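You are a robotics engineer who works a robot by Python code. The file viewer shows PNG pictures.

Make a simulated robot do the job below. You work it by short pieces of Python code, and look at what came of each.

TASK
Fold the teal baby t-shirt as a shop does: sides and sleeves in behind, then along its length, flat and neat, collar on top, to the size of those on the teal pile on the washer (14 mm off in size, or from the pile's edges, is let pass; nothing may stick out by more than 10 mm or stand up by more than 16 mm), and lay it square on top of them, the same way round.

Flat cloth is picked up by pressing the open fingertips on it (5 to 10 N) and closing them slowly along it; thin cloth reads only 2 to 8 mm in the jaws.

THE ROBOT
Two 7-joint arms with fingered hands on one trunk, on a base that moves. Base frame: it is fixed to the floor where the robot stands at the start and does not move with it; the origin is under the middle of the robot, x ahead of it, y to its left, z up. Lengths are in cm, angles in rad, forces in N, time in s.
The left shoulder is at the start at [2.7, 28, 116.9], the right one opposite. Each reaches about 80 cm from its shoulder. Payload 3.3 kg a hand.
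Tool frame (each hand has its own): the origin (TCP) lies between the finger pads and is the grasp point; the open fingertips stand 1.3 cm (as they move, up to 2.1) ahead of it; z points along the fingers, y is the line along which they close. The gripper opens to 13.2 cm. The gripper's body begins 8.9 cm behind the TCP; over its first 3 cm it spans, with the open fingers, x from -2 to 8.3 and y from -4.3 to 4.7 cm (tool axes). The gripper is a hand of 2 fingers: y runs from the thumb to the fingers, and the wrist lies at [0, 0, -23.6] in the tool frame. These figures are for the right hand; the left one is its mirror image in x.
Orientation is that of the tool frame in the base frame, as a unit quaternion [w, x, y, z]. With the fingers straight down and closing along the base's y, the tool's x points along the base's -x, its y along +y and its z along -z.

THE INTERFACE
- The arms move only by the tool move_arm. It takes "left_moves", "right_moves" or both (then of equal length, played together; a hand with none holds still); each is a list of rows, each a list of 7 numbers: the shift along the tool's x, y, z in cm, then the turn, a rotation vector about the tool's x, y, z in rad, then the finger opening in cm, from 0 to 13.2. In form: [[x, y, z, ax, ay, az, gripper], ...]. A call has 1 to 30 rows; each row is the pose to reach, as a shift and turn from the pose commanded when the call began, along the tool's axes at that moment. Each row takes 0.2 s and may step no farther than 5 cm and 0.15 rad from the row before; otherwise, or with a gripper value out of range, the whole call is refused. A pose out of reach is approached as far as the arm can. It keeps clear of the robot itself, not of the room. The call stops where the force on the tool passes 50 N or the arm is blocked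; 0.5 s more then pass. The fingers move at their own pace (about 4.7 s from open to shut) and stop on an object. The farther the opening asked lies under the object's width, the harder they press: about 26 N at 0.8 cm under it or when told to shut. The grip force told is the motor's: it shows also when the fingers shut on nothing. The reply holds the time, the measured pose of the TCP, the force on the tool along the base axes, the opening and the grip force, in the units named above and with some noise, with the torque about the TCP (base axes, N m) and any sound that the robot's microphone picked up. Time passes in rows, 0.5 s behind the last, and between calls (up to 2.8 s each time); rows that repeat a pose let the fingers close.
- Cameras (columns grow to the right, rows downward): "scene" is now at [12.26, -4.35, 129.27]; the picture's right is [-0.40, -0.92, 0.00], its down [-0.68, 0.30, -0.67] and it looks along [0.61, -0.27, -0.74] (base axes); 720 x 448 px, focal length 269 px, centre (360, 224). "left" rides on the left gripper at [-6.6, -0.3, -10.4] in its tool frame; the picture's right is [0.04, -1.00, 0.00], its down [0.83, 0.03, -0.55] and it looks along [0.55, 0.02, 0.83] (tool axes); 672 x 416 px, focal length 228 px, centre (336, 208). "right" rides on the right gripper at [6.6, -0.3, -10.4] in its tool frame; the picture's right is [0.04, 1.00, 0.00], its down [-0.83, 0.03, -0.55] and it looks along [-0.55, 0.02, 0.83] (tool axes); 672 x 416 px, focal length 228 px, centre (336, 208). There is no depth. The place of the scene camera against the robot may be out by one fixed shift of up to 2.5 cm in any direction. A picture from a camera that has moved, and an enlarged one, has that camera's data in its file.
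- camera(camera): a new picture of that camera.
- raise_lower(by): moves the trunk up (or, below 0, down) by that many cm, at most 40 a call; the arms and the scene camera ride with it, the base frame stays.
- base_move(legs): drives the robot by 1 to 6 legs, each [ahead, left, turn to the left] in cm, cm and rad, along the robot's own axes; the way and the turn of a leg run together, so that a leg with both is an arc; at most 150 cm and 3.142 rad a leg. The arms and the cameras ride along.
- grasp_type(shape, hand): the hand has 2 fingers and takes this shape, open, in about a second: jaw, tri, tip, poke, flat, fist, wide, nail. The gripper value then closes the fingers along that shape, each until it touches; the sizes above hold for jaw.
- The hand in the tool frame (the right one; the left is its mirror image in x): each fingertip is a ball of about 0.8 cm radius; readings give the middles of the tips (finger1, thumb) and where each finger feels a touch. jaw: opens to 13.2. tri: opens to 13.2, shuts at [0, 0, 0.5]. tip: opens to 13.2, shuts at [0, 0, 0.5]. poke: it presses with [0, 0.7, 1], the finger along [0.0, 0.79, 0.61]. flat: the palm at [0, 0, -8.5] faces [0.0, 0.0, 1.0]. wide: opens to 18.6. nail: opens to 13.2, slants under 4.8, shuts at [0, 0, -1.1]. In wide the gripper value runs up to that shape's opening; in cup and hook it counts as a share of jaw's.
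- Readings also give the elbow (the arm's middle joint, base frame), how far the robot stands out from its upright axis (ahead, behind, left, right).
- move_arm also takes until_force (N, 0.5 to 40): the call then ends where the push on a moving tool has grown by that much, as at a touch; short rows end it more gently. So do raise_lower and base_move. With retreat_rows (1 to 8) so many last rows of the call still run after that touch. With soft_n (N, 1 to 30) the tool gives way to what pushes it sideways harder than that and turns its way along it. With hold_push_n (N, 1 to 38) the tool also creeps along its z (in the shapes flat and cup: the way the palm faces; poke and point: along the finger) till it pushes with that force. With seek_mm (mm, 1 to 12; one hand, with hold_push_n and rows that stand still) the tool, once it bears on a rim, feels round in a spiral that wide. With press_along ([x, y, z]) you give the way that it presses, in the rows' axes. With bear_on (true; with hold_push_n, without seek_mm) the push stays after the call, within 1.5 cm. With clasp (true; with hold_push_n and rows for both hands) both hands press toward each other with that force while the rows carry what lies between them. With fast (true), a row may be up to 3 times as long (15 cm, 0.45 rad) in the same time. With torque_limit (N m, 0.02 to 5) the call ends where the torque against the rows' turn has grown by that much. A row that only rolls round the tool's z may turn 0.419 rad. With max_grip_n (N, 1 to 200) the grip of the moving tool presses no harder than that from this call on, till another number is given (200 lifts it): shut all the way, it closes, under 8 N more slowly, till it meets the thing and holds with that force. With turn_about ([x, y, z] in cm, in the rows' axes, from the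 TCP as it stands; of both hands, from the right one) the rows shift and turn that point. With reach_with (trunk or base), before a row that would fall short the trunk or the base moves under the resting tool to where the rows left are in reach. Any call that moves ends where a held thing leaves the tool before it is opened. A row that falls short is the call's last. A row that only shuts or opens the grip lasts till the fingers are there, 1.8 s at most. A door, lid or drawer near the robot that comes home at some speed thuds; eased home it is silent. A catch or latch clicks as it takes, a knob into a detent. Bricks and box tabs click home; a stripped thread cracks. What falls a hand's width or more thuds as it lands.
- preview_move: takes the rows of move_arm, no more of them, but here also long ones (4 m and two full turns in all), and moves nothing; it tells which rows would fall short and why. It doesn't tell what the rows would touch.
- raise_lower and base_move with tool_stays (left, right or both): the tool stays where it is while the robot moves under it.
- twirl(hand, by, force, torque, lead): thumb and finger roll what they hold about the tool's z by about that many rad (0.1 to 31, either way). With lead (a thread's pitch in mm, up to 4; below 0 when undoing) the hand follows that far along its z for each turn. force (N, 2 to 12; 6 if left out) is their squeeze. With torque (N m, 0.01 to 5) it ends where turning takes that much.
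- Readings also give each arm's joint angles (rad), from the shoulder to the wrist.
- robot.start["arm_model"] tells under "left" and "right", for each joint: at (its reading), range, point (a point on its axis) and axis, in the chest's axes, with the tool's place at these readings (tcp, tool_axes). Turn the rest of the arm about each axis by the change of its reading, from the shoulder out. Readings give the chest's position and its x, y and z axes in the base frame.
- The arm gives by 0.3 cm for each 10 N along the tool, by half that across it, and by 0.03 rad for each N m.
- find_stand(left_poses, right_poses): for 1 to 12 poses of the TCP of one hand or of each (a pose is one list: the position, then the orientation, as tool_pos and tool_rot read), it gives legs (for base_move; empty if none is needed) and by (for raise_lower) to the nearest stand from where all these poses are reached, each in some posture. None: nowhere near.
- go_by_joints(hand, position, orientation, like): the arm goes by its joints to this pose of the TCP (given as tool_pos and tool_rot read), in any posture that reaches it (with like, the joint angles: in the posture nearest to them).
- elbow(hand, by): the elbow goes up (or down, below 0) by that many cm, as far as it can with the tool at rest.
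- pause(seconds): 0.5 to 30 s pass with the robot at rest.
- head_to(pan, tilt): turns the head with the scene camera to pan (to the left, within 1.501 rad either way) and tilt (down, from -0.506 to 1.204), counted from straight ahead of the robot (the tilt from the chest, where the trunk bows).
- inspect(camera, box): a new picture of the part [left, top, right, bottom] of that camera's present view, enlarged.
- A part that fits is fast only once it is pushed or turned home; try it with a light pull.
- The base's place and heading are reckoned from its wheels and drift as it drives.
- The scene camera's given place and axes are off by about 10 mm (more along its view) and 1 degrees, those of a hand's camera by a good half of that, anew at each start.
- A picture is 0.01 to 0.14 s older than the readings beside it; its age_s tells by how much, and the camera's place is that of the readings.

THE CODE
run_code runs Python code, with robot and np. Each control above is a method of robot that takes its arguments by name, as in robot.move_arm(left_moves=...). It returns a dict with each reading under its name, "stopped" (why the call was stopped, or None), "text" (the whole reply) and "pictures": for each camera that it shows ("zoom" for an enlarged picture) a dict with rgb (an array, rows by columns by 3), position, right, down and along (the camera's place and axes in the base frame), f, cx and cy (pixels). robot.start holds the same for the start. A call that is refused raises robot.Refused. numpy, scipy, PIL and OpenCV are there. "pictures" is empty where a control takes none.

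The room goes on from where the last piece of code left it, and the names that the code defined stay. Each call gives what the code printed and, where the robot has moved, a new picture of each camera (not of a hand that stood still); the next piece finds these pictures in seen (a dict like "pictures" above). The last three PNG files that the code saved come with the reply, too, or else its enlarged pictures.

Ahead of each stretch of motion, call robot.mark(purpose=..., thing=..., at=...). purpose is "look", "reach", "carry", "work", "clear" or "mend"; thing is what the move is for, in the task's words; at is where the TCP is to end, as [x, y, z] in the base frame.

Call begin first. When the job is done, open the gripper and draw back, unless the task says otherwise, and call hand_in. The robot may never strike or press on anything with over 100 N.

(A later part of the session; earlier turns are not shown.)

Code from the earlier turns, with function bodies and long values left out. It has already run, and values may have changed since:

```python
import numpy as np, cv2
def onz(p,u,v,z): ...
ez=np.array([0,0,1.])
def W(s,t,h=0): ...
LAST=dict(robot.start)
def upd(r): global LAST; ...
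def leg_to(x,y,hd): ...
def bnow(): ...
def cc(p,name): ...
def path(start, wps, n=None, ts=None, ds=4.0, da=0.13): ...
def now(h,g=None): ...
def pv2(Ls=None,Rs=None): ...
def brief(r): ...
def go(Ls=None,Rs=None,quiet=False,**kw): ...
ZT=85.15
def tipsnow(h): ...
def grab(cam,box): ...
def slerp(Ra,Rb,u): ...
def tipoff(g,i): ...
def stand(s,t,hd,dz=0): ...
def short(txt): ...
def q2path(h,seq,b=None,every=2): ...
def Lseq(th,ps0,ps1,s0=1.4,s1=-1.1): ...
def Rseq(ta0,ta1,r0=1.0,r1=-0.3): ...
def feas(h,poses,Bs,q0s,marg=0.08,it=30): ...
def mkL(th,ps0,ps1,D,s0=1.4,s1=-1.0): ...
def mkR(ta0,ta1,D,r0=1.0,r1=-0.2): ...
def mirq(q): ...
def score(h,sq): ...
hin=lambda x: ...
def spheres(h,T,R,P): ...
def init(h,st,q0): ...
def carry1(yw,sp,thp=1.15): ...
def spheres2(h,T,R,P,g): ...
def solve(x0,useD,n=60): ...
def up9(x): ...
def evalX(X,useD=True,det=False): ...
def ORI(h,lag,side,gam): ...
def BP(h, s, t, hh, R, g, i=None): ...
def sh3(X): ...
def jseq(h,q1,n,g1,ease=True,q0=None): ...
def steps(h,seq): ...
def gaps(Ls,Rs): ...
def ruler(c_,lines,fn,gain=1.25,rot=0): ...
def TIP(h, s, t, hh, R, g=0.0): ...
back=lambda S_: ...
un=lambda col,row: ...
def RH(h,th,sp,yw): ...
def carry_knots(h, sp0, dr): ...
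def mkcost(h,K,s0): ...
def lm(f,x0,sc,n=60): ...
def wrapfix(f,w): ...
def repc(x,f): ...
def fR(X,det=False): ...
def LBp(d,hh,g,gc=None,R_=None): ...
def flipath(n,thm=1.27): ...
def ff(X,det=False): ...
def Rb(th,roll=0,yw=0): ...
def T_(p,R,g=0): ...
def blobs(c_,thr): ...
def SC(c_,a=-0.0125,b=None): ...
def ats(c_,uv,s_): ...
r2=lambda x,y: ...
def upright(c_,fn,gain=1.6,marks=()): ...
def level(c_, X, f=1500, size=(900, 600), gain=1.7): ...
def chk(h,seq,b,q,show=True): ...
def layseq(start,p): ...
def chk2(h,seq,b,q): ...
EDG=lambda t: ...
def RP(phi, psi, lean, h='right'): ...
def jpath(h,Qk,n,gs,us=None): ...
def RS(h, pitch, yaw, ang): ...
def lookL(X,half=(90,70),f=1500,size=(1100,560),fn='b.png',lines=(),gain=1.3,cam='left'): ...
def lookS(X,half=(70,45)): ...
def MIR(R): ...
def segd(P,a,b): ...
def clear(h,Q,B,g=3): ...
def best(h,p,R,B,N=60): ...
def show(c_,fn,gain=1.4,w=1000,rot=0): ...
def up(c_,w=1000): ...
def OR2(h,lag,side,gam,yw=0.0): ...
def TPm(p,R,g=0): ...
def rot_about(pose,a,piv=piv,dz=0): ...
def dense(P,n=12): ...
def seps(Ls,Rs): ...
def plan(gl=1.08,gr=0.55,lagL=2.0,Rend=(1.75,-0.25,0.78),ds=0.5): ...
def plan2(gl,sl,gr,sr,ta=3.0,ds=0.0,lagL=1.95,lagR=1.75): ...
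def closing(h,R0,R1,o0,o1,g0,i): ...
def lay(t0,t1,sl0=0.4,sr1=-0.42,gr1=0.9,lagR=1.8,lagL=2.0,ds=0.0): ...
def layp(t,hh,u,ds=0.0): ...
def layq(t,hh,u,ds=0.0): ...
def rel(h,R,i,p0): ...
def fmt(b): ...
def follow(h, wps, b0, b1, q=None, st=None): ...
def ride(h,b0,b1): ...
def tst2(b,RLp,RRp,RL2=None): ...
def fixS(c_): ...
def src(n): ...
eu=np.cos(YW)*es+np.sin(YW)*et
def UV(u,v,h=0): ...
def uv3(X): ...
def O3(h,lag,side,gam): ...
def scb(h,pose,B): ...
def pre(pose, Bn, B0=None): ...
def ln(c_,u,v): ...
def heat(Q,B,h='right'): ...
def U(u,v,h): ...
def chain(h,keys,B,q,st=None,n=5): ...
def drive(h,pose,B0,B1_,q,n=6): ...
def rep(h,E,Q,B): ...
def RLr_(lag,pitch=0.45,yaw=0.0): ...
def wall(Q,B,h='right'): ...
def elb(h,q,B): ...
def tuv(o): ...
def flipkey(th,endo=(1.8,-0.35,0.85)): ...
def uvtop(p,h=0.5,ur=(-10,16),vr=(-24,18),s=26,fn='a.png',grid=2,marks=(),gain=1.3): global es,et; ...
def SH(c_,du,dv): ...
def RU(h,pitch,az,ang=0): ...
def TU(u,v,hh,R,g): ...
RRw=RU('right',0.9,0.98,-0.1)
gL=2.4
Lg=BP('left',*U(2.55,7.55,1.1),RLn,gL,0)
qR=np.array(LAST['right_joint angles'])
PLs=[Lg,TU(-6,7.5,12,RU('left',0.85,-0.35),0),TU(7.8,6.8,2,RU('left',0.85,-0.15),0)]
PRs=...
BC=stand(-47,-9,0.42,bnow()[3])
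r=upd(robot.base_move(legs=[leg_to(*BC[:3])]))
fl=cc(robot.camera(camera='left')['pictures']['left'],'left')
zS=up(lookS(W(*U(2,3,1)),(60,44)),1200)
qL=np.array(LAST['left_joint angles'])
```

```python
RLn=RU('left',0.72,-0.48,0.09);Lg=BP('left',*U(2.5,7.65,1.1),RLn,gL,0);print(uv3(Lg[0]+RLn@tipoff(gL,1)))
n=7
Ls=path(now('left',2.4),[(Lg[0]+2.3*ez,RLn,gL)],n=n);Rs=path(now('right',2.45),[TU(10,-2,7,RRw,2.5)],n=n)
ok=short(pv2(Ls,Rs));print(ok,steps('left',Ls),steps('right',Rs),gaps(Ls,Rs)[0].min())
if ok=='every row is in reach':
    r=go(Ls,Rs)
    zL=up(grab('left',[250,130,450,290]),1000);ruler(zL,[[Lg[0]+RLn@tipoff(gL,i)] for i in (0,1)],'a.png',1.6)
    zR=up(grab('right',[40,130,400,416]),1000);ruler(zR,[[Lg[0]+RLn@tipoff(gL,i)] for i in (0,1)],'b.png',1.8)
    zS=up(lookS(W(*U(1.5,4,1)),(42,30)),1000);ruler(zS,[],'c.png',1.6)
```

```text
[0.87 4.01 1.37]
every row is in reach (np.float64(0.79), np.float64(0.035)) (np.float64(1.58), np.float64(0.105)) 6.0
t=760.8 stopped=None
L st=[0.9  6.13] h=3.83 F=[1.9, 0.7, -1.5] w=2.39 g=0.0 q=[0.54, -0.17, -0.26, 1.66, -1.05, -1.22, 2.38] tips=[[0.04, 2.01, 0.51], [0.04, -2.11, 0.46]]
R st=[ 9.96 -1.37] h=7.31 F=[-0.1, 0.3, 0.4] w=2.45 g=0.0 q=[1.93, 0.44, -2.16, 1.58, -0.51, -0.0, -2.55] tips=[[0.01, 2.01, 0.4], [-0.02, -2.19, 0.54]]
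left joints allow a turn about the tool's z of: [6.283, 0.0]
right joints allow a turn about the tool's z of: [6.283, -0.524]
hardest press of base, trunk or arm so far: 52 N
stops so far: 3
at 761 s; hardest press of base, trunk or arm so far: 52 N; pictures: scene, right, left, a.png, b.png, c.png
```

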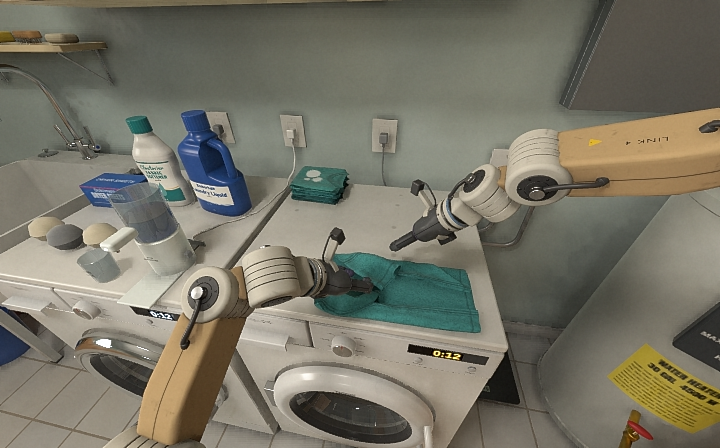

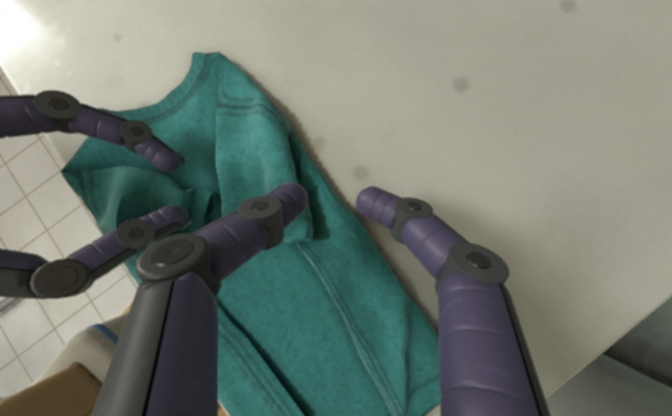

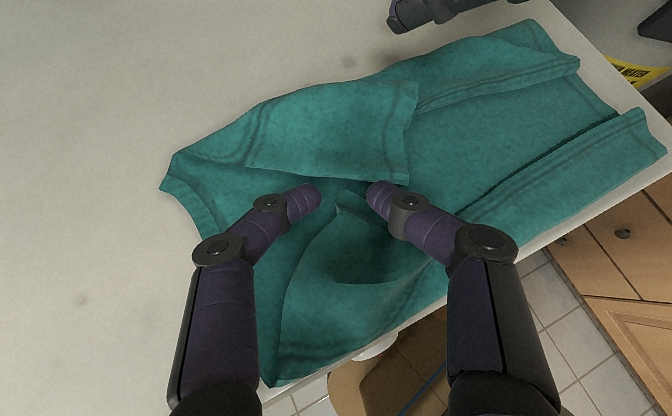

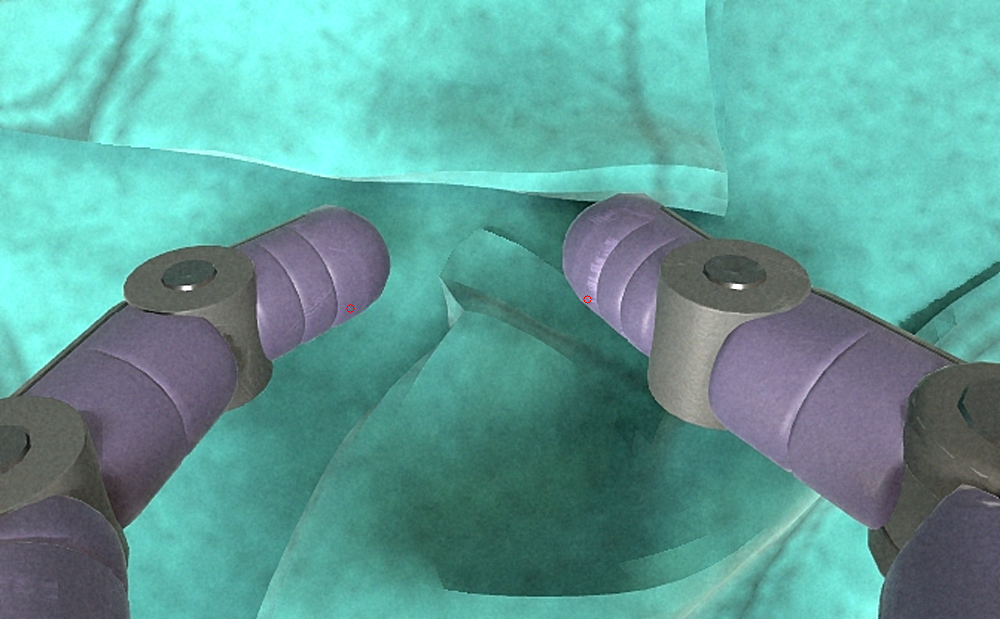

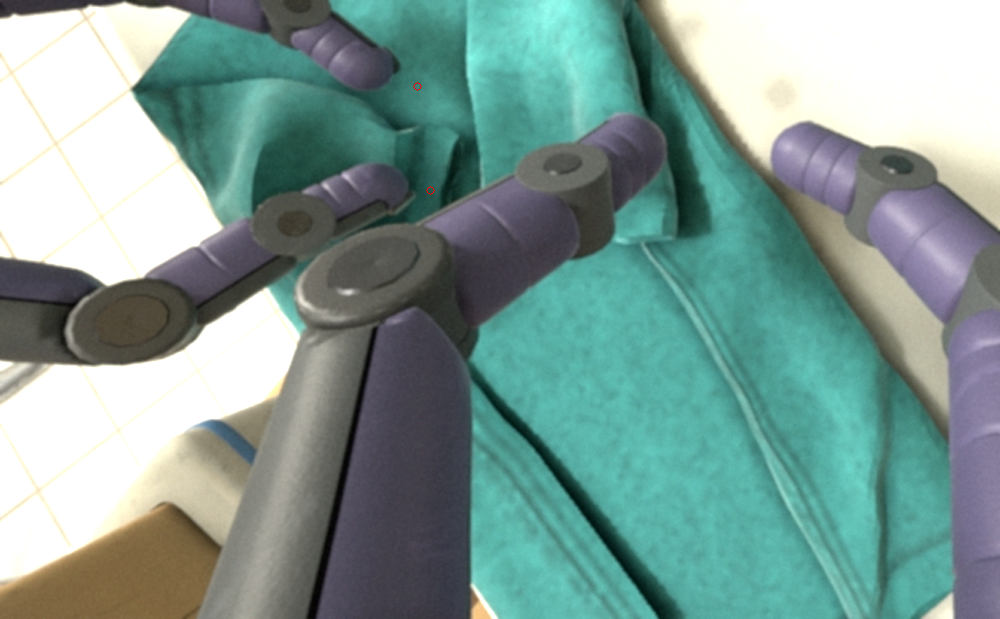

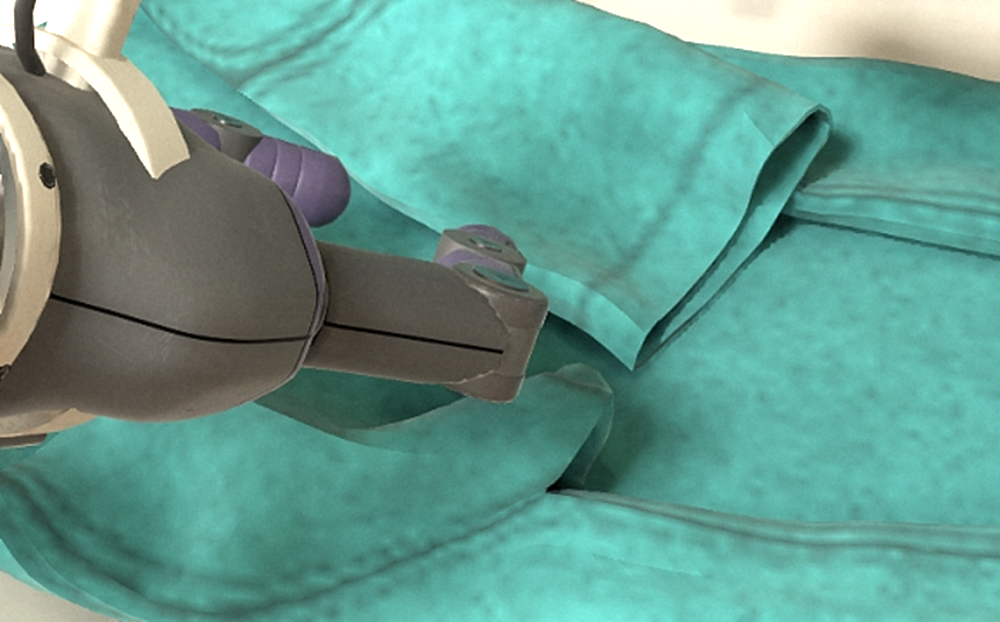

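```python
wp=[(2.15,7.85,2.6,2.4,2.4),(2.05,7.9,1.8,2.4,2.4),(2.05,7.9,1.3,2.4,2.4),(2.05,7.85,1.08,2.3,2.1),(2.0,7.75,1.05,1.9,1.7),(1.93,7.6,1.05,1.45,1.25),(1.85,7.4,1.08,1.0,0),(1.8,7.25,1.12,0.55,0),(1.75,7.15,1.18,0.3,0),(1.75,7.15,1.22,0.25,0),(1.75,7.15,1.25,0.25,0),(1.75,7.15,1.25,0.25,0)]
Ls=[BP('left',*U(u_,v_,h_),RLn,ge,0)[:2]+(gc,) for u_,v_,h_,ge,gc in wp];ok=short(pv2(Ls));print(ok)
if ok=='every row is in reach':
    robot.mark(purpose='work',thing='teal baby t-shirt (pinch the near cuff)',at=[float(x) for x in Ls[-1][0]])
    r=go(Ls,None,max_grip_n=18);print([uv3(x) for x in tipsnow('left')],np.linalg.norm(np.subtract(*tipsnow('left'))))
    zL=up(grab('left',[250,130,450,290]),1000);ruler(zL,[],'a.png',1.5)
    zR=up(grab('right',[100,140,260,260]),900);ruler(zR,[],'b.png',1.8)
```

```text
every row is in reach
t=763.7 stopped=None
L st=[0.46 6.6 ] h=1.60 F=[1.9, 0.2, -1.4] w=0.89 g=17.8 q=[0.51, -0.09, -0.36, 1.67, -0.93, -1.15, 2.36] tips=[[0.05, 0.7, 0.32], [-0.01, -0.91, 0.35]]
R st=[ 9.96 -1.36] h=7.31 F=[-0.1, 0.2, 0.5] w=2.45 g=0.1 q=[1.93, 0.44, -2.16, 1.58, -0.51, -0.0, -2.55] tips=[[0.01, 2.01, 0.4], [-0.02, -2.19, 0.54]]
left joints allow a turn about the tool's z of: [6.283, -0.175]
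hardest press of base, trunk or arm so far: 52 N
stops so far: 3
[array([1.49, 7.08, 1.3 ]), array([0.89, 5.58, 1.44])] 1.6113969095167073
at 764 s; hardest press of base, trunk or arm so far: 52 N; pictures: scene, left, a.png, b.png
```

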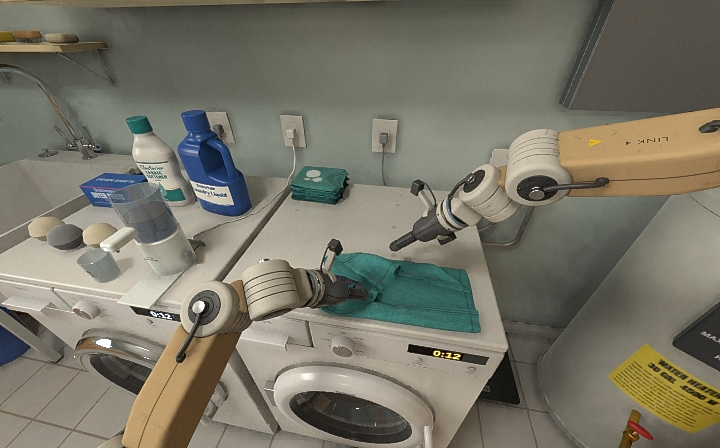

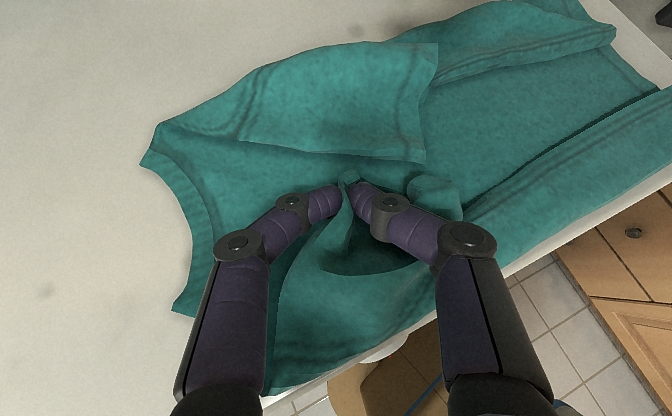

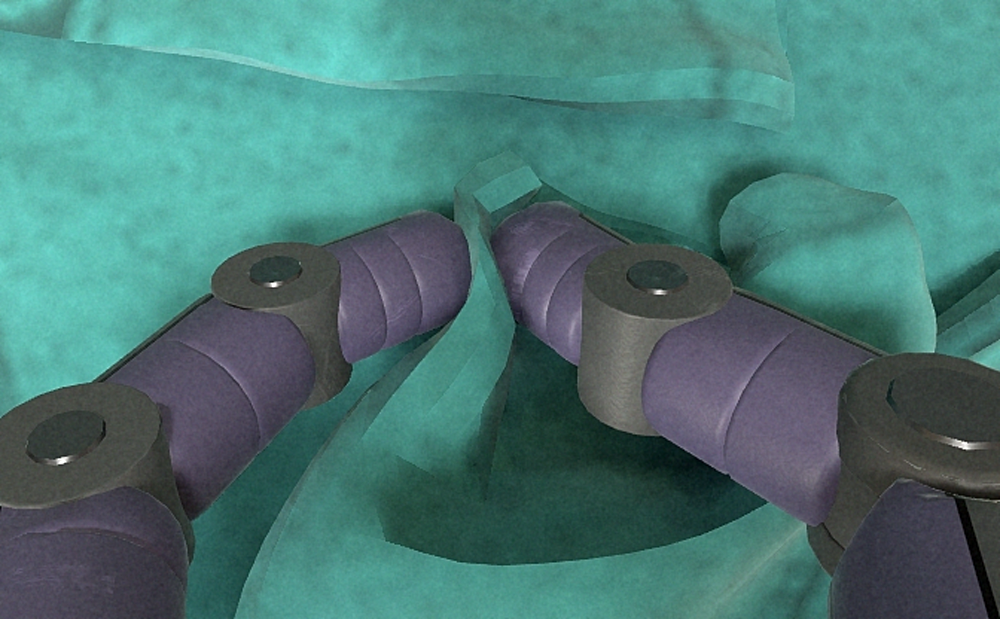

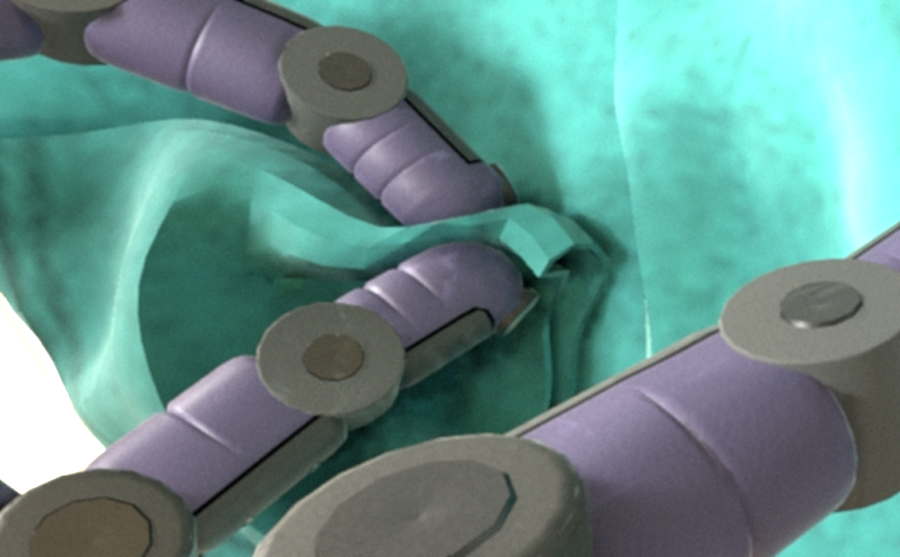

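```python
RLu=RU('left',0.45,-0.25,0.05)
n=11
Ls=path(now('left',0),[TIP('left',*U(0.2,6.7,4.5),slerp(RLn,RLu,0.25)),TIP('left',*U(-2.8,7.2,9.2),slerp(RLn,RLu,0.7)),TIP('left',*U(-5.5,7.4,11.3),RLu)],n=8);Ls+=[Ls[-1]]*3
RRw=RU('right',0.9,0.98,-0.1);gR=2.4
Rg=BP('right',*U(1.45,2.85,1.08),RRw,gR,1);print(uv3(Rg[0]+RRw@tipoff(gR,0)))
Rs=[now('right',2.45)]*3+path(now('right',2.45),[(Rg[0]+3.2*ez+0.6*eu,RRw,2.45)],n=8)
ok=short(pv2(Ls,Rs));print(ok,steps('left',Ls),gaps(Ls,Rs)[0])
if ok=='every row is in reach':
    robot.mark(purpose='work',thing='teal baby t-shirt (lift the near sleeve)',at=[float(x) for x in Ls[-1][0]])
    r=go(Ls,Rs);print(np.linalg.norm(np.subtract(*tipsnow('left'))))
    zR=up(grab('right',[130,100,460,340]),1000);ruler(zR,[[Rg[0]+RRw@tipoff(gR,i)] for i in (0,1)],'b.png',1.7)
    zS=up(lookS(W(*U(0,3,4)),(66,50)),1100);ruler(zS,[],'c.png',1.5)
    zL=up(grab('left',[200,130,560,416]),1000);ruler(zL,[[Rg[0]+RRw@tipoff(gR,i)] for i in (0,1)],'a.png',1.5)
```

```text
[4.58 0.37 0.83]
every row is in reach (np.float64(1.58), np.float64(0.046)) [9.1 9.1 8.9 8.2 7.8 7.6 7.8 7.9 7.1 6.3 5.5]
t=768.5 stopped=None
L st=[-6.39  7.01] h=11.48 F=[2.3, 0.6, -2.9] w=0.89 g=17.9 q=[0.73, 0.37, -1.06, 2.26, -0.27, -1.35, 2.72] tips=[[0.05, 0.7, 0.32], [-0.01, -0.91, 0.35]]
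R st=[3.33 1.69] h=4.53 F=[0.1, 0.1, 0.5] w=2.45 g=0.0 q=[1.88, 0.36, -2.13, 1.76, -0.54, -0.24, -2.41] tips=[[0.01, 2.01, 0.4], [-0.02, -2.19, 0.54]]
left joints allow a turn about the tool's z of: [6.283, -2.269]
right joints allow a turn about the tool's z of: [5.934, -0.698]
hardest press of base, trunk or arm so far: 52 N
stops so far: 3
1.6113969095167082
at 769 s; hardest press of base, trunk or arm so far: 52 N; pictures: scene, right, left, b.png, c.png, a.png
```

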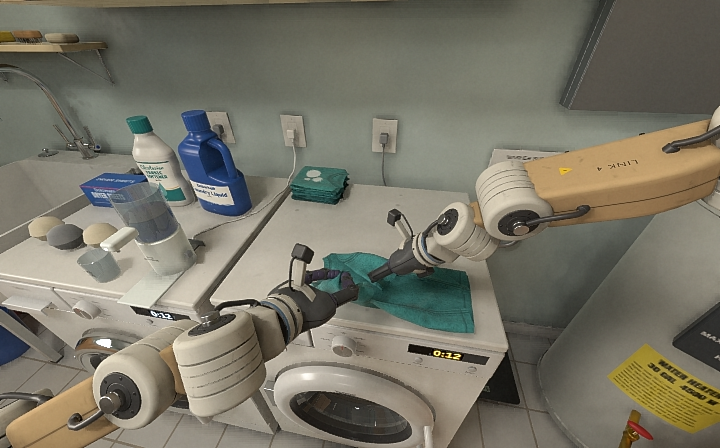

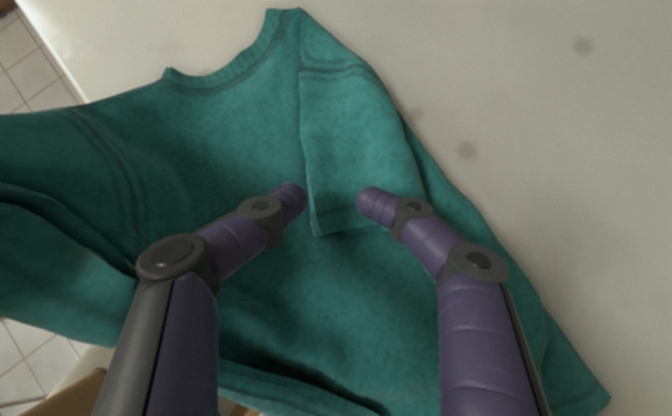

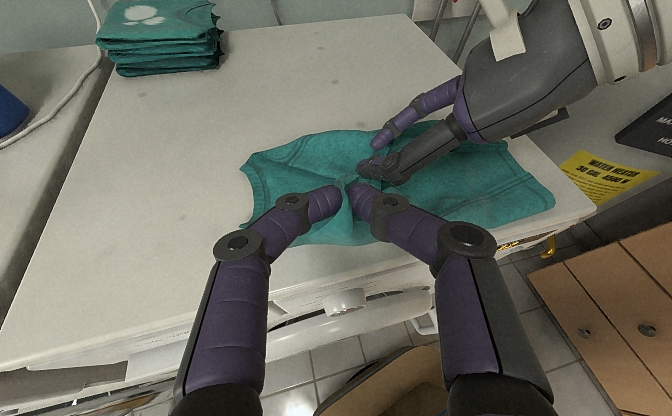

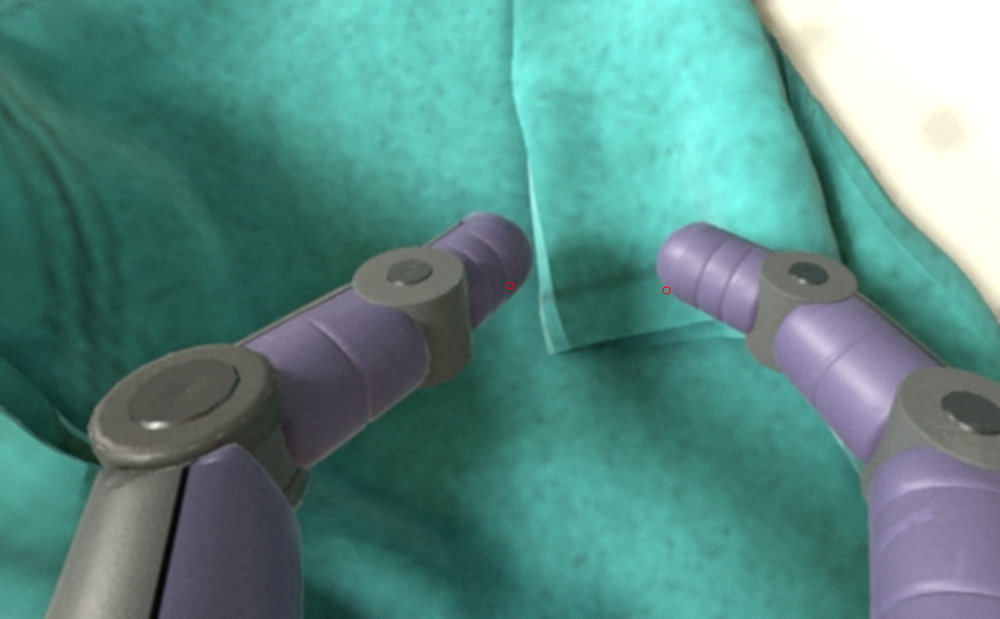

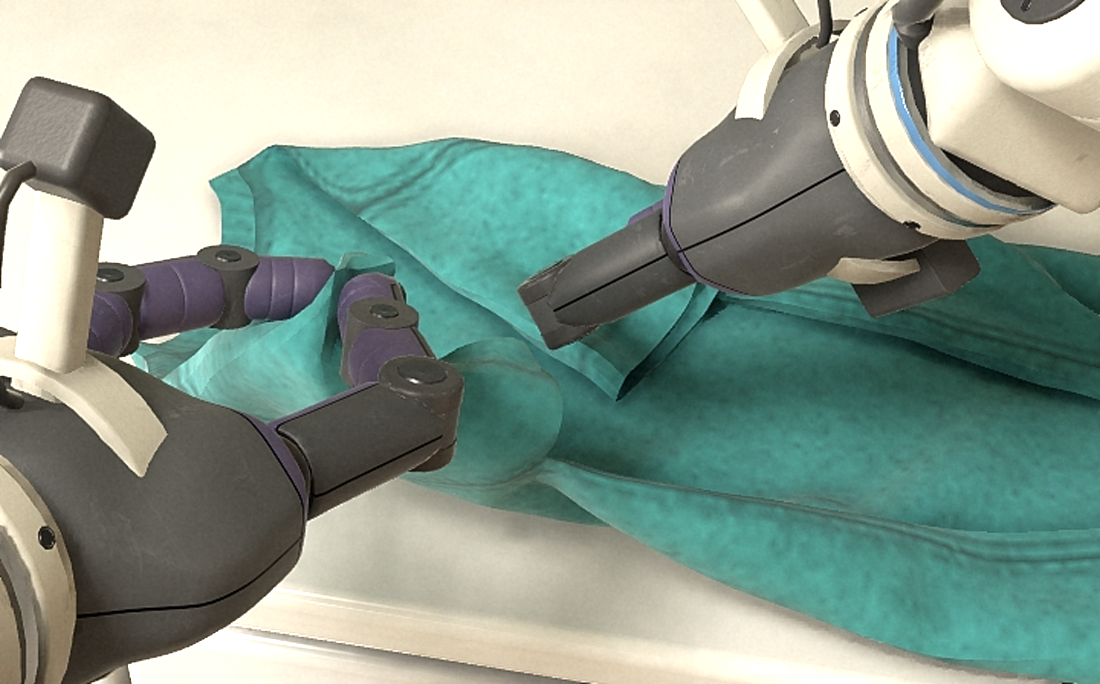

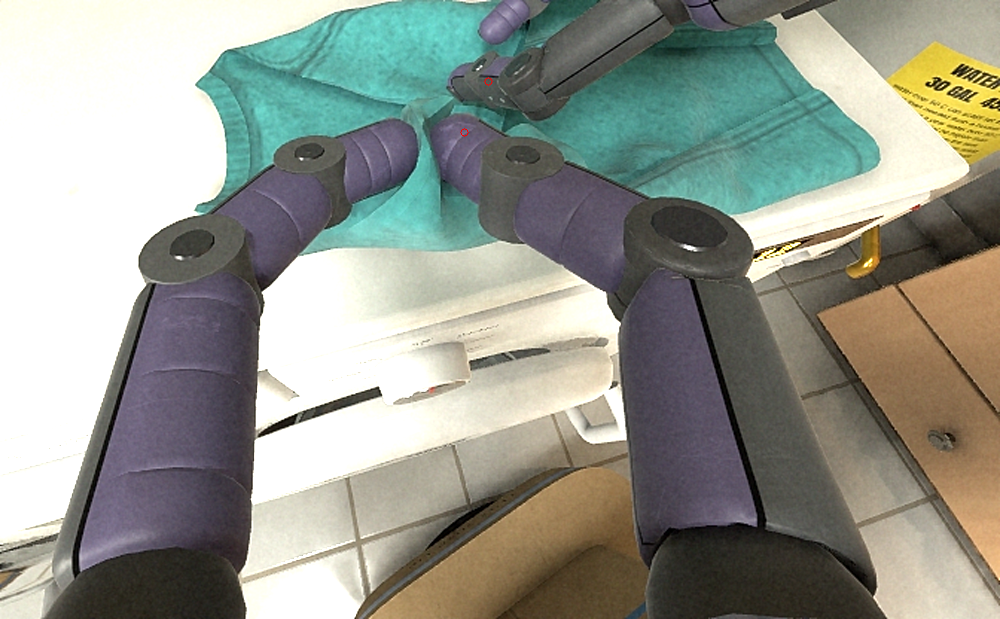

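```python
print([uv3(onz(zR,u,v,ZT+h_)) for u,v,h_ in [(550,352,0.35),(539,290,0.5),(528,170,0.8),(715,322,1.0)]])
print(tuv([(zR,550,352),(SH(zS,0.3,-0.4),620,400)]),tuv([(zR,565,345),(SH(zS,0.3,-0.4),627,370)]))
```

```text
[array([1.17, 0.9 , 0.35]), array([1.93, 2.38, 0.5 ]), array([3.6 , 5.09, 0.8 ]), array([ 5.06, -1.03,  1.  ])]
(array([1.22, 0.8 , 0.72]), array([0.08, 0.08])) (array([1.73, 0.68, 1.56]), array([0.08, 0.08]))
at 769 s; hardest press of base, trunk or arm so far: 52 N; pictures: none, as the robot has not moved
```

```python
RRp=RU('right',0.9,0.98,0.06);ca=np.array([0.83,-0.56])
wp=[(0,3.1,2.45,2.45,0.3),(0,2.1,2.45,2.45,0.7),(0,1.45,2.45,2.45,1),(0,1.12,2.45,2.45,1),(0.1,1.08,2.3,2.1,1),(0.25,1.06,1.9,1.7,1),(0.45,1.06,1.45,1.25,1),(0.65,1.08,1.0,0,1),(0.85,1.12,0.55,0,1),(0.95,1.2,0.3,0,1),(0.95,1.25,0.25,0,1),(0.95,1.3,0.25,0,1),(0.95,1.3,0.25,0,1)]
Rs=[BP('right',*U(1.3+d*ca[0],3.1+d*ca[1],h_),slerp(RRw,RRp,a_),ge,1)[:2]+(gc,) for d,h_,ge,gc,a_ in wp]
print(uv3(Rs[3][0]+RRp@tipoff(2.45,0)))
Ls=path(now('left',0),[TIP('left',*U(-4.9,7.5,10.6),RLu)],n=4)
ok=short(pv2(Ls+[Ls[-1]]*9,Rs));print(ok,gaps(Ls+[Ls[-1]]*9,Rs)[0].min())
if ok=='every row is in reach':
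    robot.mark(purpose='work',thing='teal baby t-shirt (pinch the far cuff)',at=[float(x) for x in Rs[-1][0]])
    r=go(Ls,Rs,max_grip_n=18);print([uv3(x) for x in tipsnow('right')],np.linalg.norm(np.subtract(*tipsnow('right'))))
    zR=up(grab('right',[240,120,440,290]),900);ruler(zR,[],'b.png',1.7)
    zS=up(lookS(W(*U(3,2,1.5)),(30,24)),900);ruler(zS,[],'c.png',1.6)
```

```text
[4.76 1.01 1.27]
every row is in reach 5.2
t=774.1 stopped=None
L st=[-5.76  7.25] h=10.76 F=[2.3, 1.0, -2.1] w=0.89 g=18.1 q=[0.77, 0.4, -1.16, 2.23, -0.08, -1.33, 2.62] tips=[[0.05, 0.7, 0.32], [-0.01, -0.91, 0.35]]
R st=[2.66 2.01] h=1.76 F=[-0.2, 0.1, 0.5] w=0.57 g=18.0 q=[1.84, 0.32, -2.18, 1.75, -0.47, -0.29, -2.58] tips=[[-0.01, 0.52, 0.24], [-0.06, -0.99, 0.32]]
left joints allow a turn about the tool's z of: [5.76, -2.094]
right joints allow a turn about the tool's z of: [6.283, -0.524]
hardest press of base, trunk or arm so far: 52 N
stops so far: 3
[array([3.34, 1.62, 1.59]), array([2.06, 2.41, 1.43])] 1.5129441496631622
at 774 s; hardest press of base, trunk or arm so far: 52 N; pictures: scene, right, left, b.png, c.png
```

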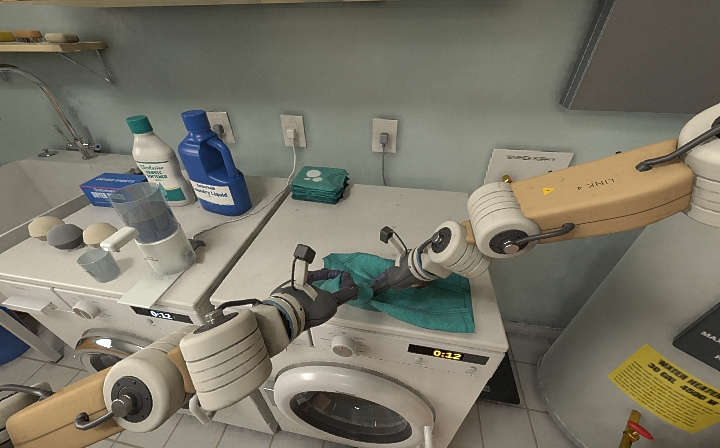

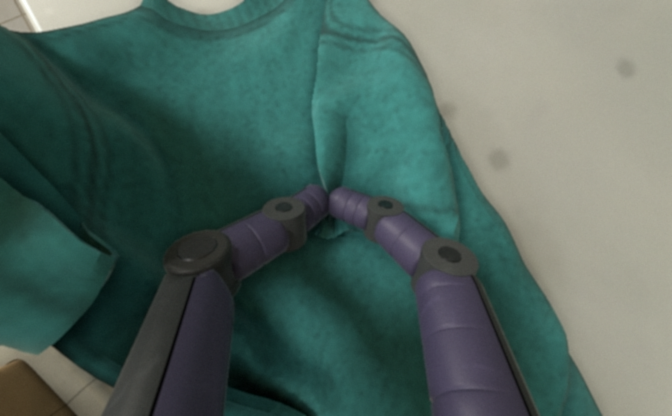

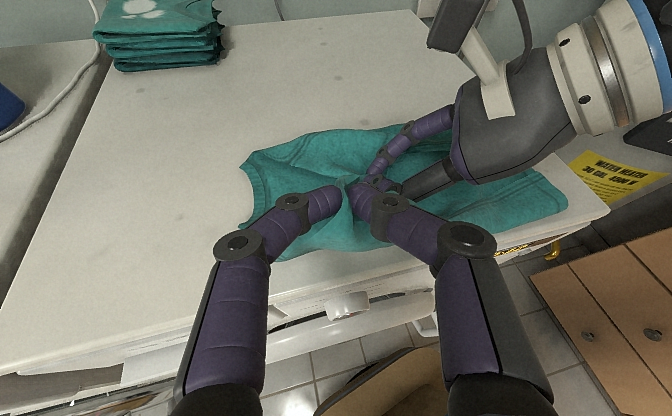

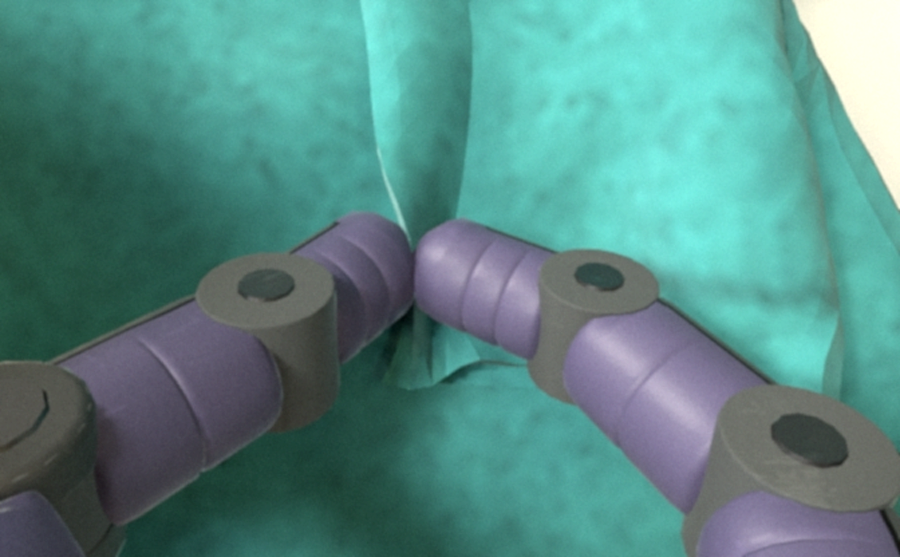

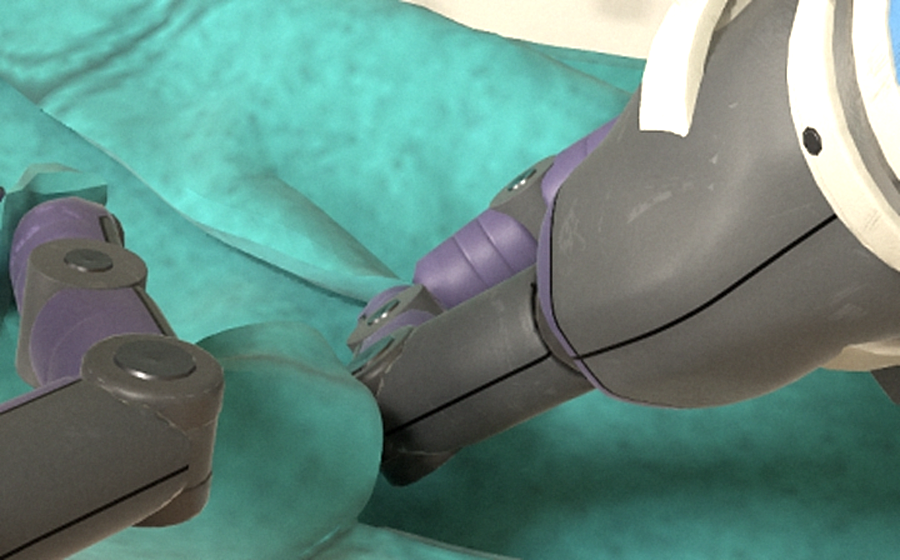

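```python
Rs=path(now('right',0),[TIP('right',*U(3.3,2.3,3.6),RRp)],n=3)
robot.mark(purpose='work',thing='teal baby t-shirt (lift the far sleeve)',at=[float(x) for x in W(*U(19,7,7))])
r=go(None,Rs)
zR=up(grab('right',[240,120,440,290]),900);ruler(zR,[],'b.png',1.7)
zS=up(lookS(W(*U(3,2,1.5)),(30,24)),900);ruler(zS,[],'c.png',1.6)
```

```text
t=775.1 stopped=None
L st=[-5.75  7.26] h=10.77 F=[2.2, 1.0, -2.1] w=0.89 g=17.8 q=[0.77, 0.4, -1.16, 2.23, -0.08, -1.33, 2.62] tips=[[0.05, 0.7, 0.32], [-0.01, -0.91, 0.35]]
R st=[3.23 2.32] h=3.84 F=[-0.1, 0.1, 0.5] w=0.55 g=18.1 q=[1.88, 0.32, -2.16, 1.74, -0.51, -0.24, -2.56] tips=[[-0.01, 0.52, 0.24], [-0.06, -0.99, 0.32]]
right joints allow a turn about the tool's z of: [6.109, -0.524]
hardest press of base, trunk or arm so far: 52 N
stops so far: 3
at 775 s; hardest press of base, trunk or arm so far: 52 N; pictures: scene, right, b.png, c.png
```

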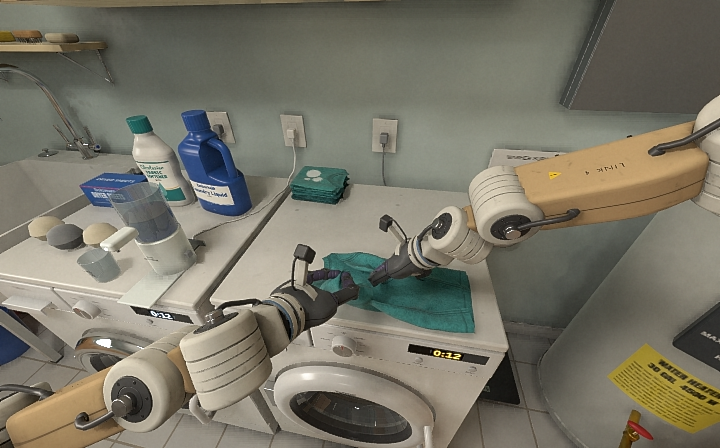

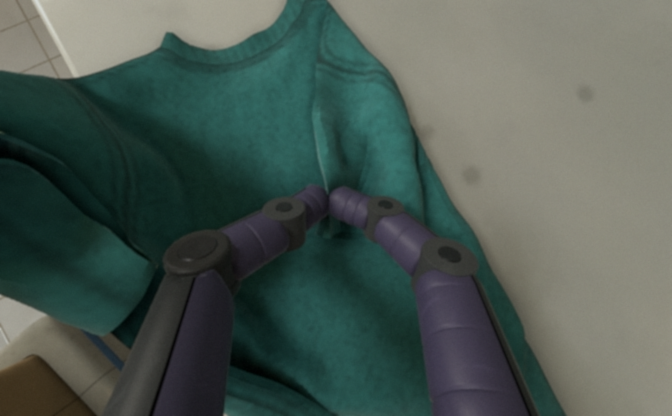

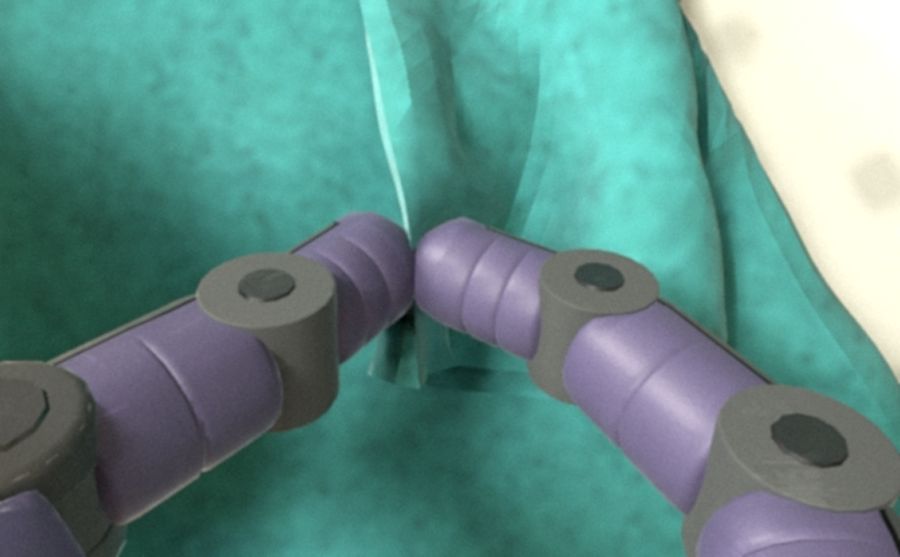

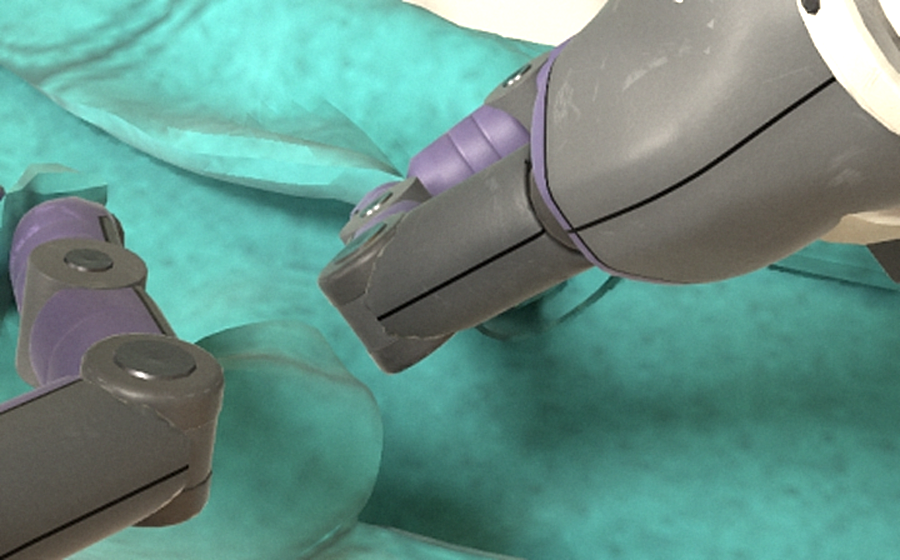

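```python
RRo=RU('right',0.72,0.8,0.0)
K=[TIP('right',*U(6.3,4.3,8.0),slerp(RRp,RRo,0.2)),TIP('right',*U(11,6.3,9.8),slerp(RRp,RRo,0.45)),TIP('right',*U(16,7,8.4),slerp(RRp,RRo,0.75)),TIP('right',*U(20,7,5.2),RRo)]
Rs=path(now('right',0),K,n=14);ok=short(pv2(None,Rs));print(ok,steps('right',Rs),q2path('right',Rs)[-1].round(2))
if ok=='every row is in reach':
    r=go(None,Rs)
    zS=up(lookS(W(*U(6,-1,2)),(100,66)),1200);ruler(zS,[],'c.png',1.4)
    zL=up(grab('left',[200,60,600,300]),1100);ruler(zL,[],'a.png',1.5)
```

```text
every row is in reach (np.float64(1.68), np.float64(0.025)) [ 1.66  0.06 -2.15  0.86 -0.35  0.05 -2.63]
t=778.5 stopped=None
L st=[-5.75  7.29] h=10.79 F=[2.1, 0.9, -2.3] w=0.89 g=18.3 q=[0.76, 0.4, -1.19, 2.23, 0.03, -1.33, 2.54] tips=[[0.05, 0.7, 0.32], [-0.01, -0.91, 0.35]]
R st=[19.43  8.49] h=5.38 F=[-0.2, 0.1, 0.4] w=0.55 g=17.9 q=[1.67, 0.06, -2.16, 0.86, -0.35, 0.05, -2.62] tips=[[-0.01, 0.52, 0.24], [-0.06, -0.99, 0.32]]
right joints allow a turn about the tool's z of: [5.934, -0.698]
hardest press of base, trunk or arm so far: 52 N
stops so far: 3
at 779 s; hardest press of base, trunk or arm so far: 52 N; pictures: scene, right, c.png, a.png
```

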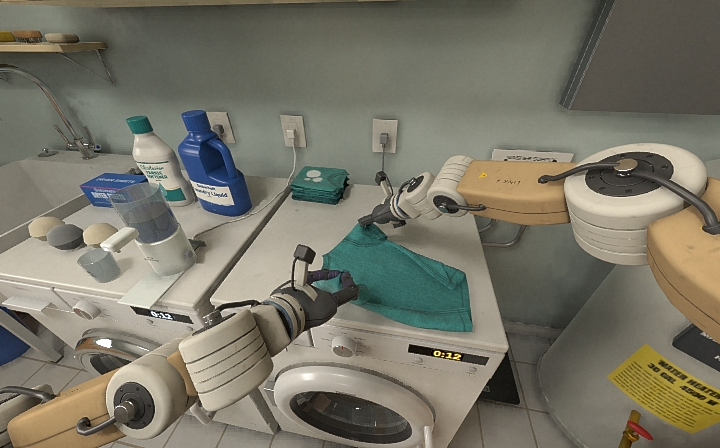

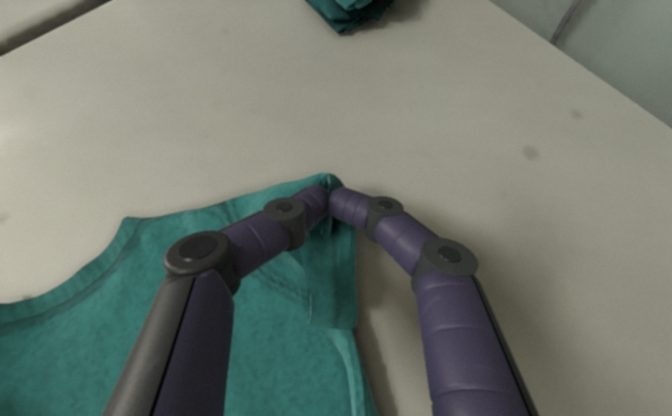

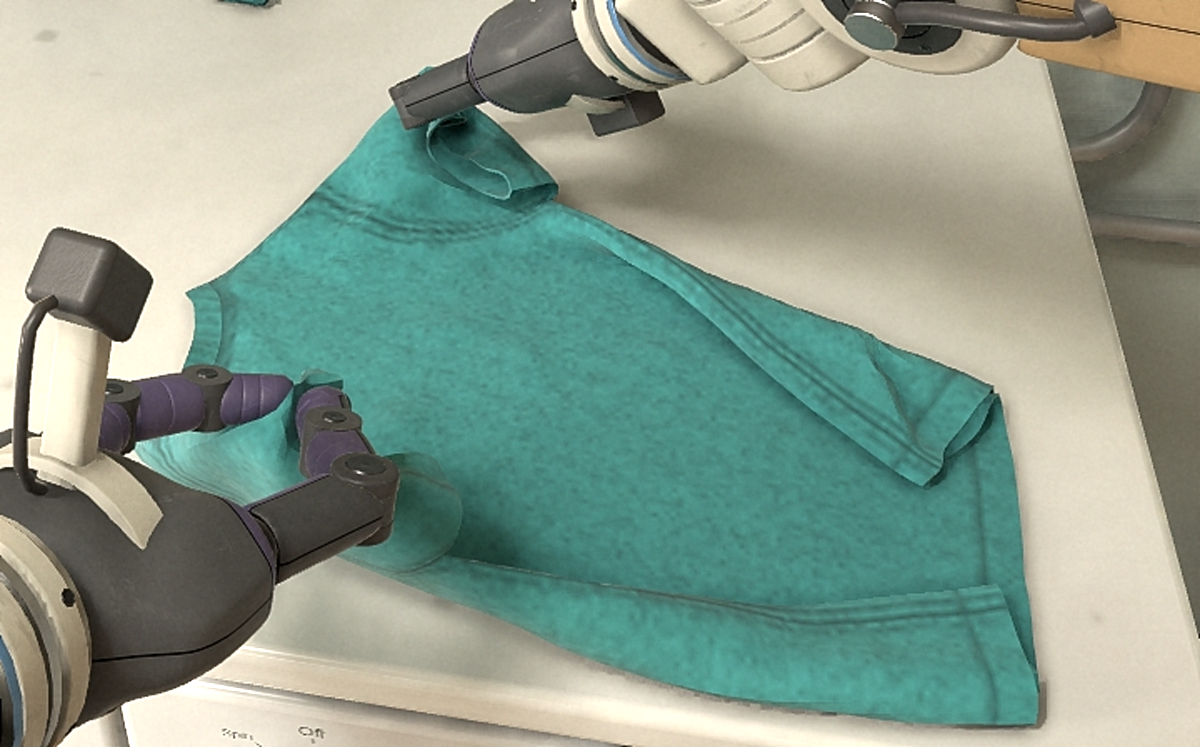

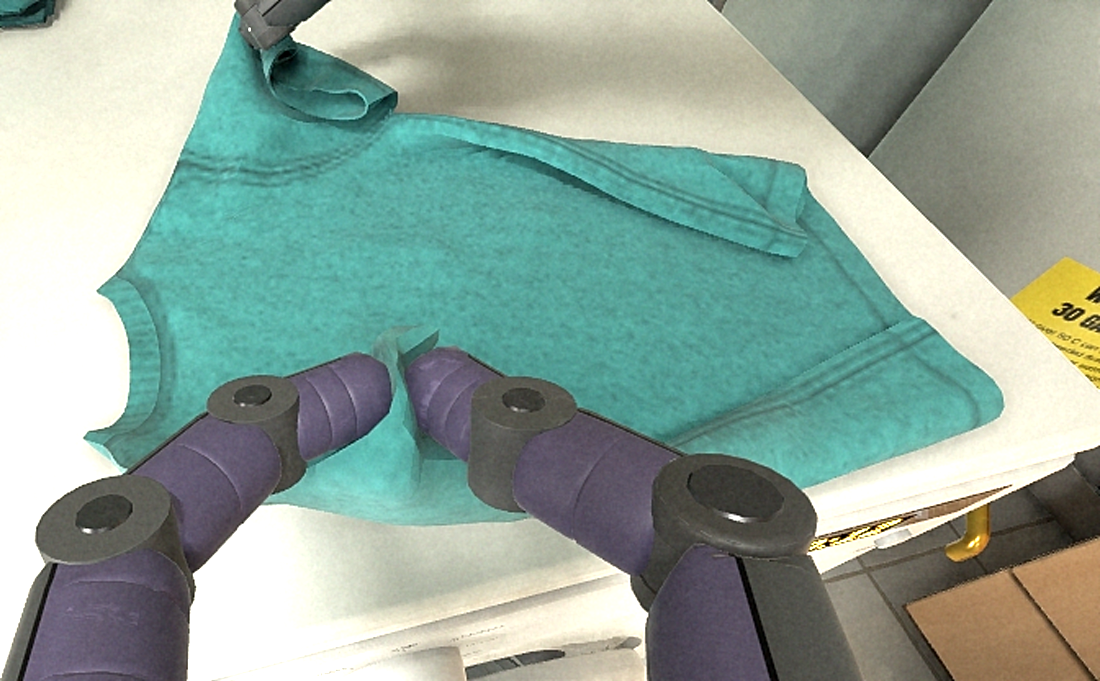

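```python
zS_=SH(zS,0.3,-0.4)
for nm,o in [('far neck',[(zS_,187,291),(zL,97,290)]),('far shoulder seam top',[(zS_,318,188),(zL,181,160)]),('far armpit',[(zS_,556,203),(zL,396,113)]),('far hem fold',[(zS_,995,388),(zL,805,168)]),('far flap corner',[(zS_,930,487),(zL,797,257)]),('near flap corner',[(zS_,1002,586),(zL,927,322)]),('near hem fold',[(zS_,1038,722),(zL,1003,412)])]:
    print(nm,tuv(o))
fr=cc(robot.camera(camera='right')['pictures']['right'],'right')
print('near neck',uv3(onz(zL,83,437,ZT+0.8)),'far neck R',uv3(onz(fr,124,218,ZT+0.5)))
uvtop([zL],h=0.4,ur=(-10,24),vr=(-24,20),s=24,fn='a.png',gain=1.4);uvtop([zS_],h=0.4,ur=(-10,24),vr=(-24,20),s=24,fn='c.png',gain=1.4)
```

```text
far neck (array([ 8.57, 16.44,  1.39]), array([0.06, 0.06]))
far shoulder seam top (array([15.28, 12.29,  2.11]), array([0.04, 0.04]))
far armpit (array([16.28,  1.59,  2.19]), array([0.07, 0.07]))
far hem fold (array([  8.44, -16.49,   1.96]), array([0.08, 0.08]))
far flap corner (array([  4.08, -13.97,   0.85]), array([0.01, 0.01]))
near flap corner (array([ -1.05, -15.71,   2.08]), array([0.14, 0.14]))
near hem fold (array([ -5.21, -16.64,   1.14]), array([0.04, 0.04]))
near neck [ 2.03 17.33  0.8 ] far neck R [ 9.59 16.87  0.5 ]
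at 779 s; hardest press of base, trunk or arm so far: 52 N; pictures: a.png, c.png
```

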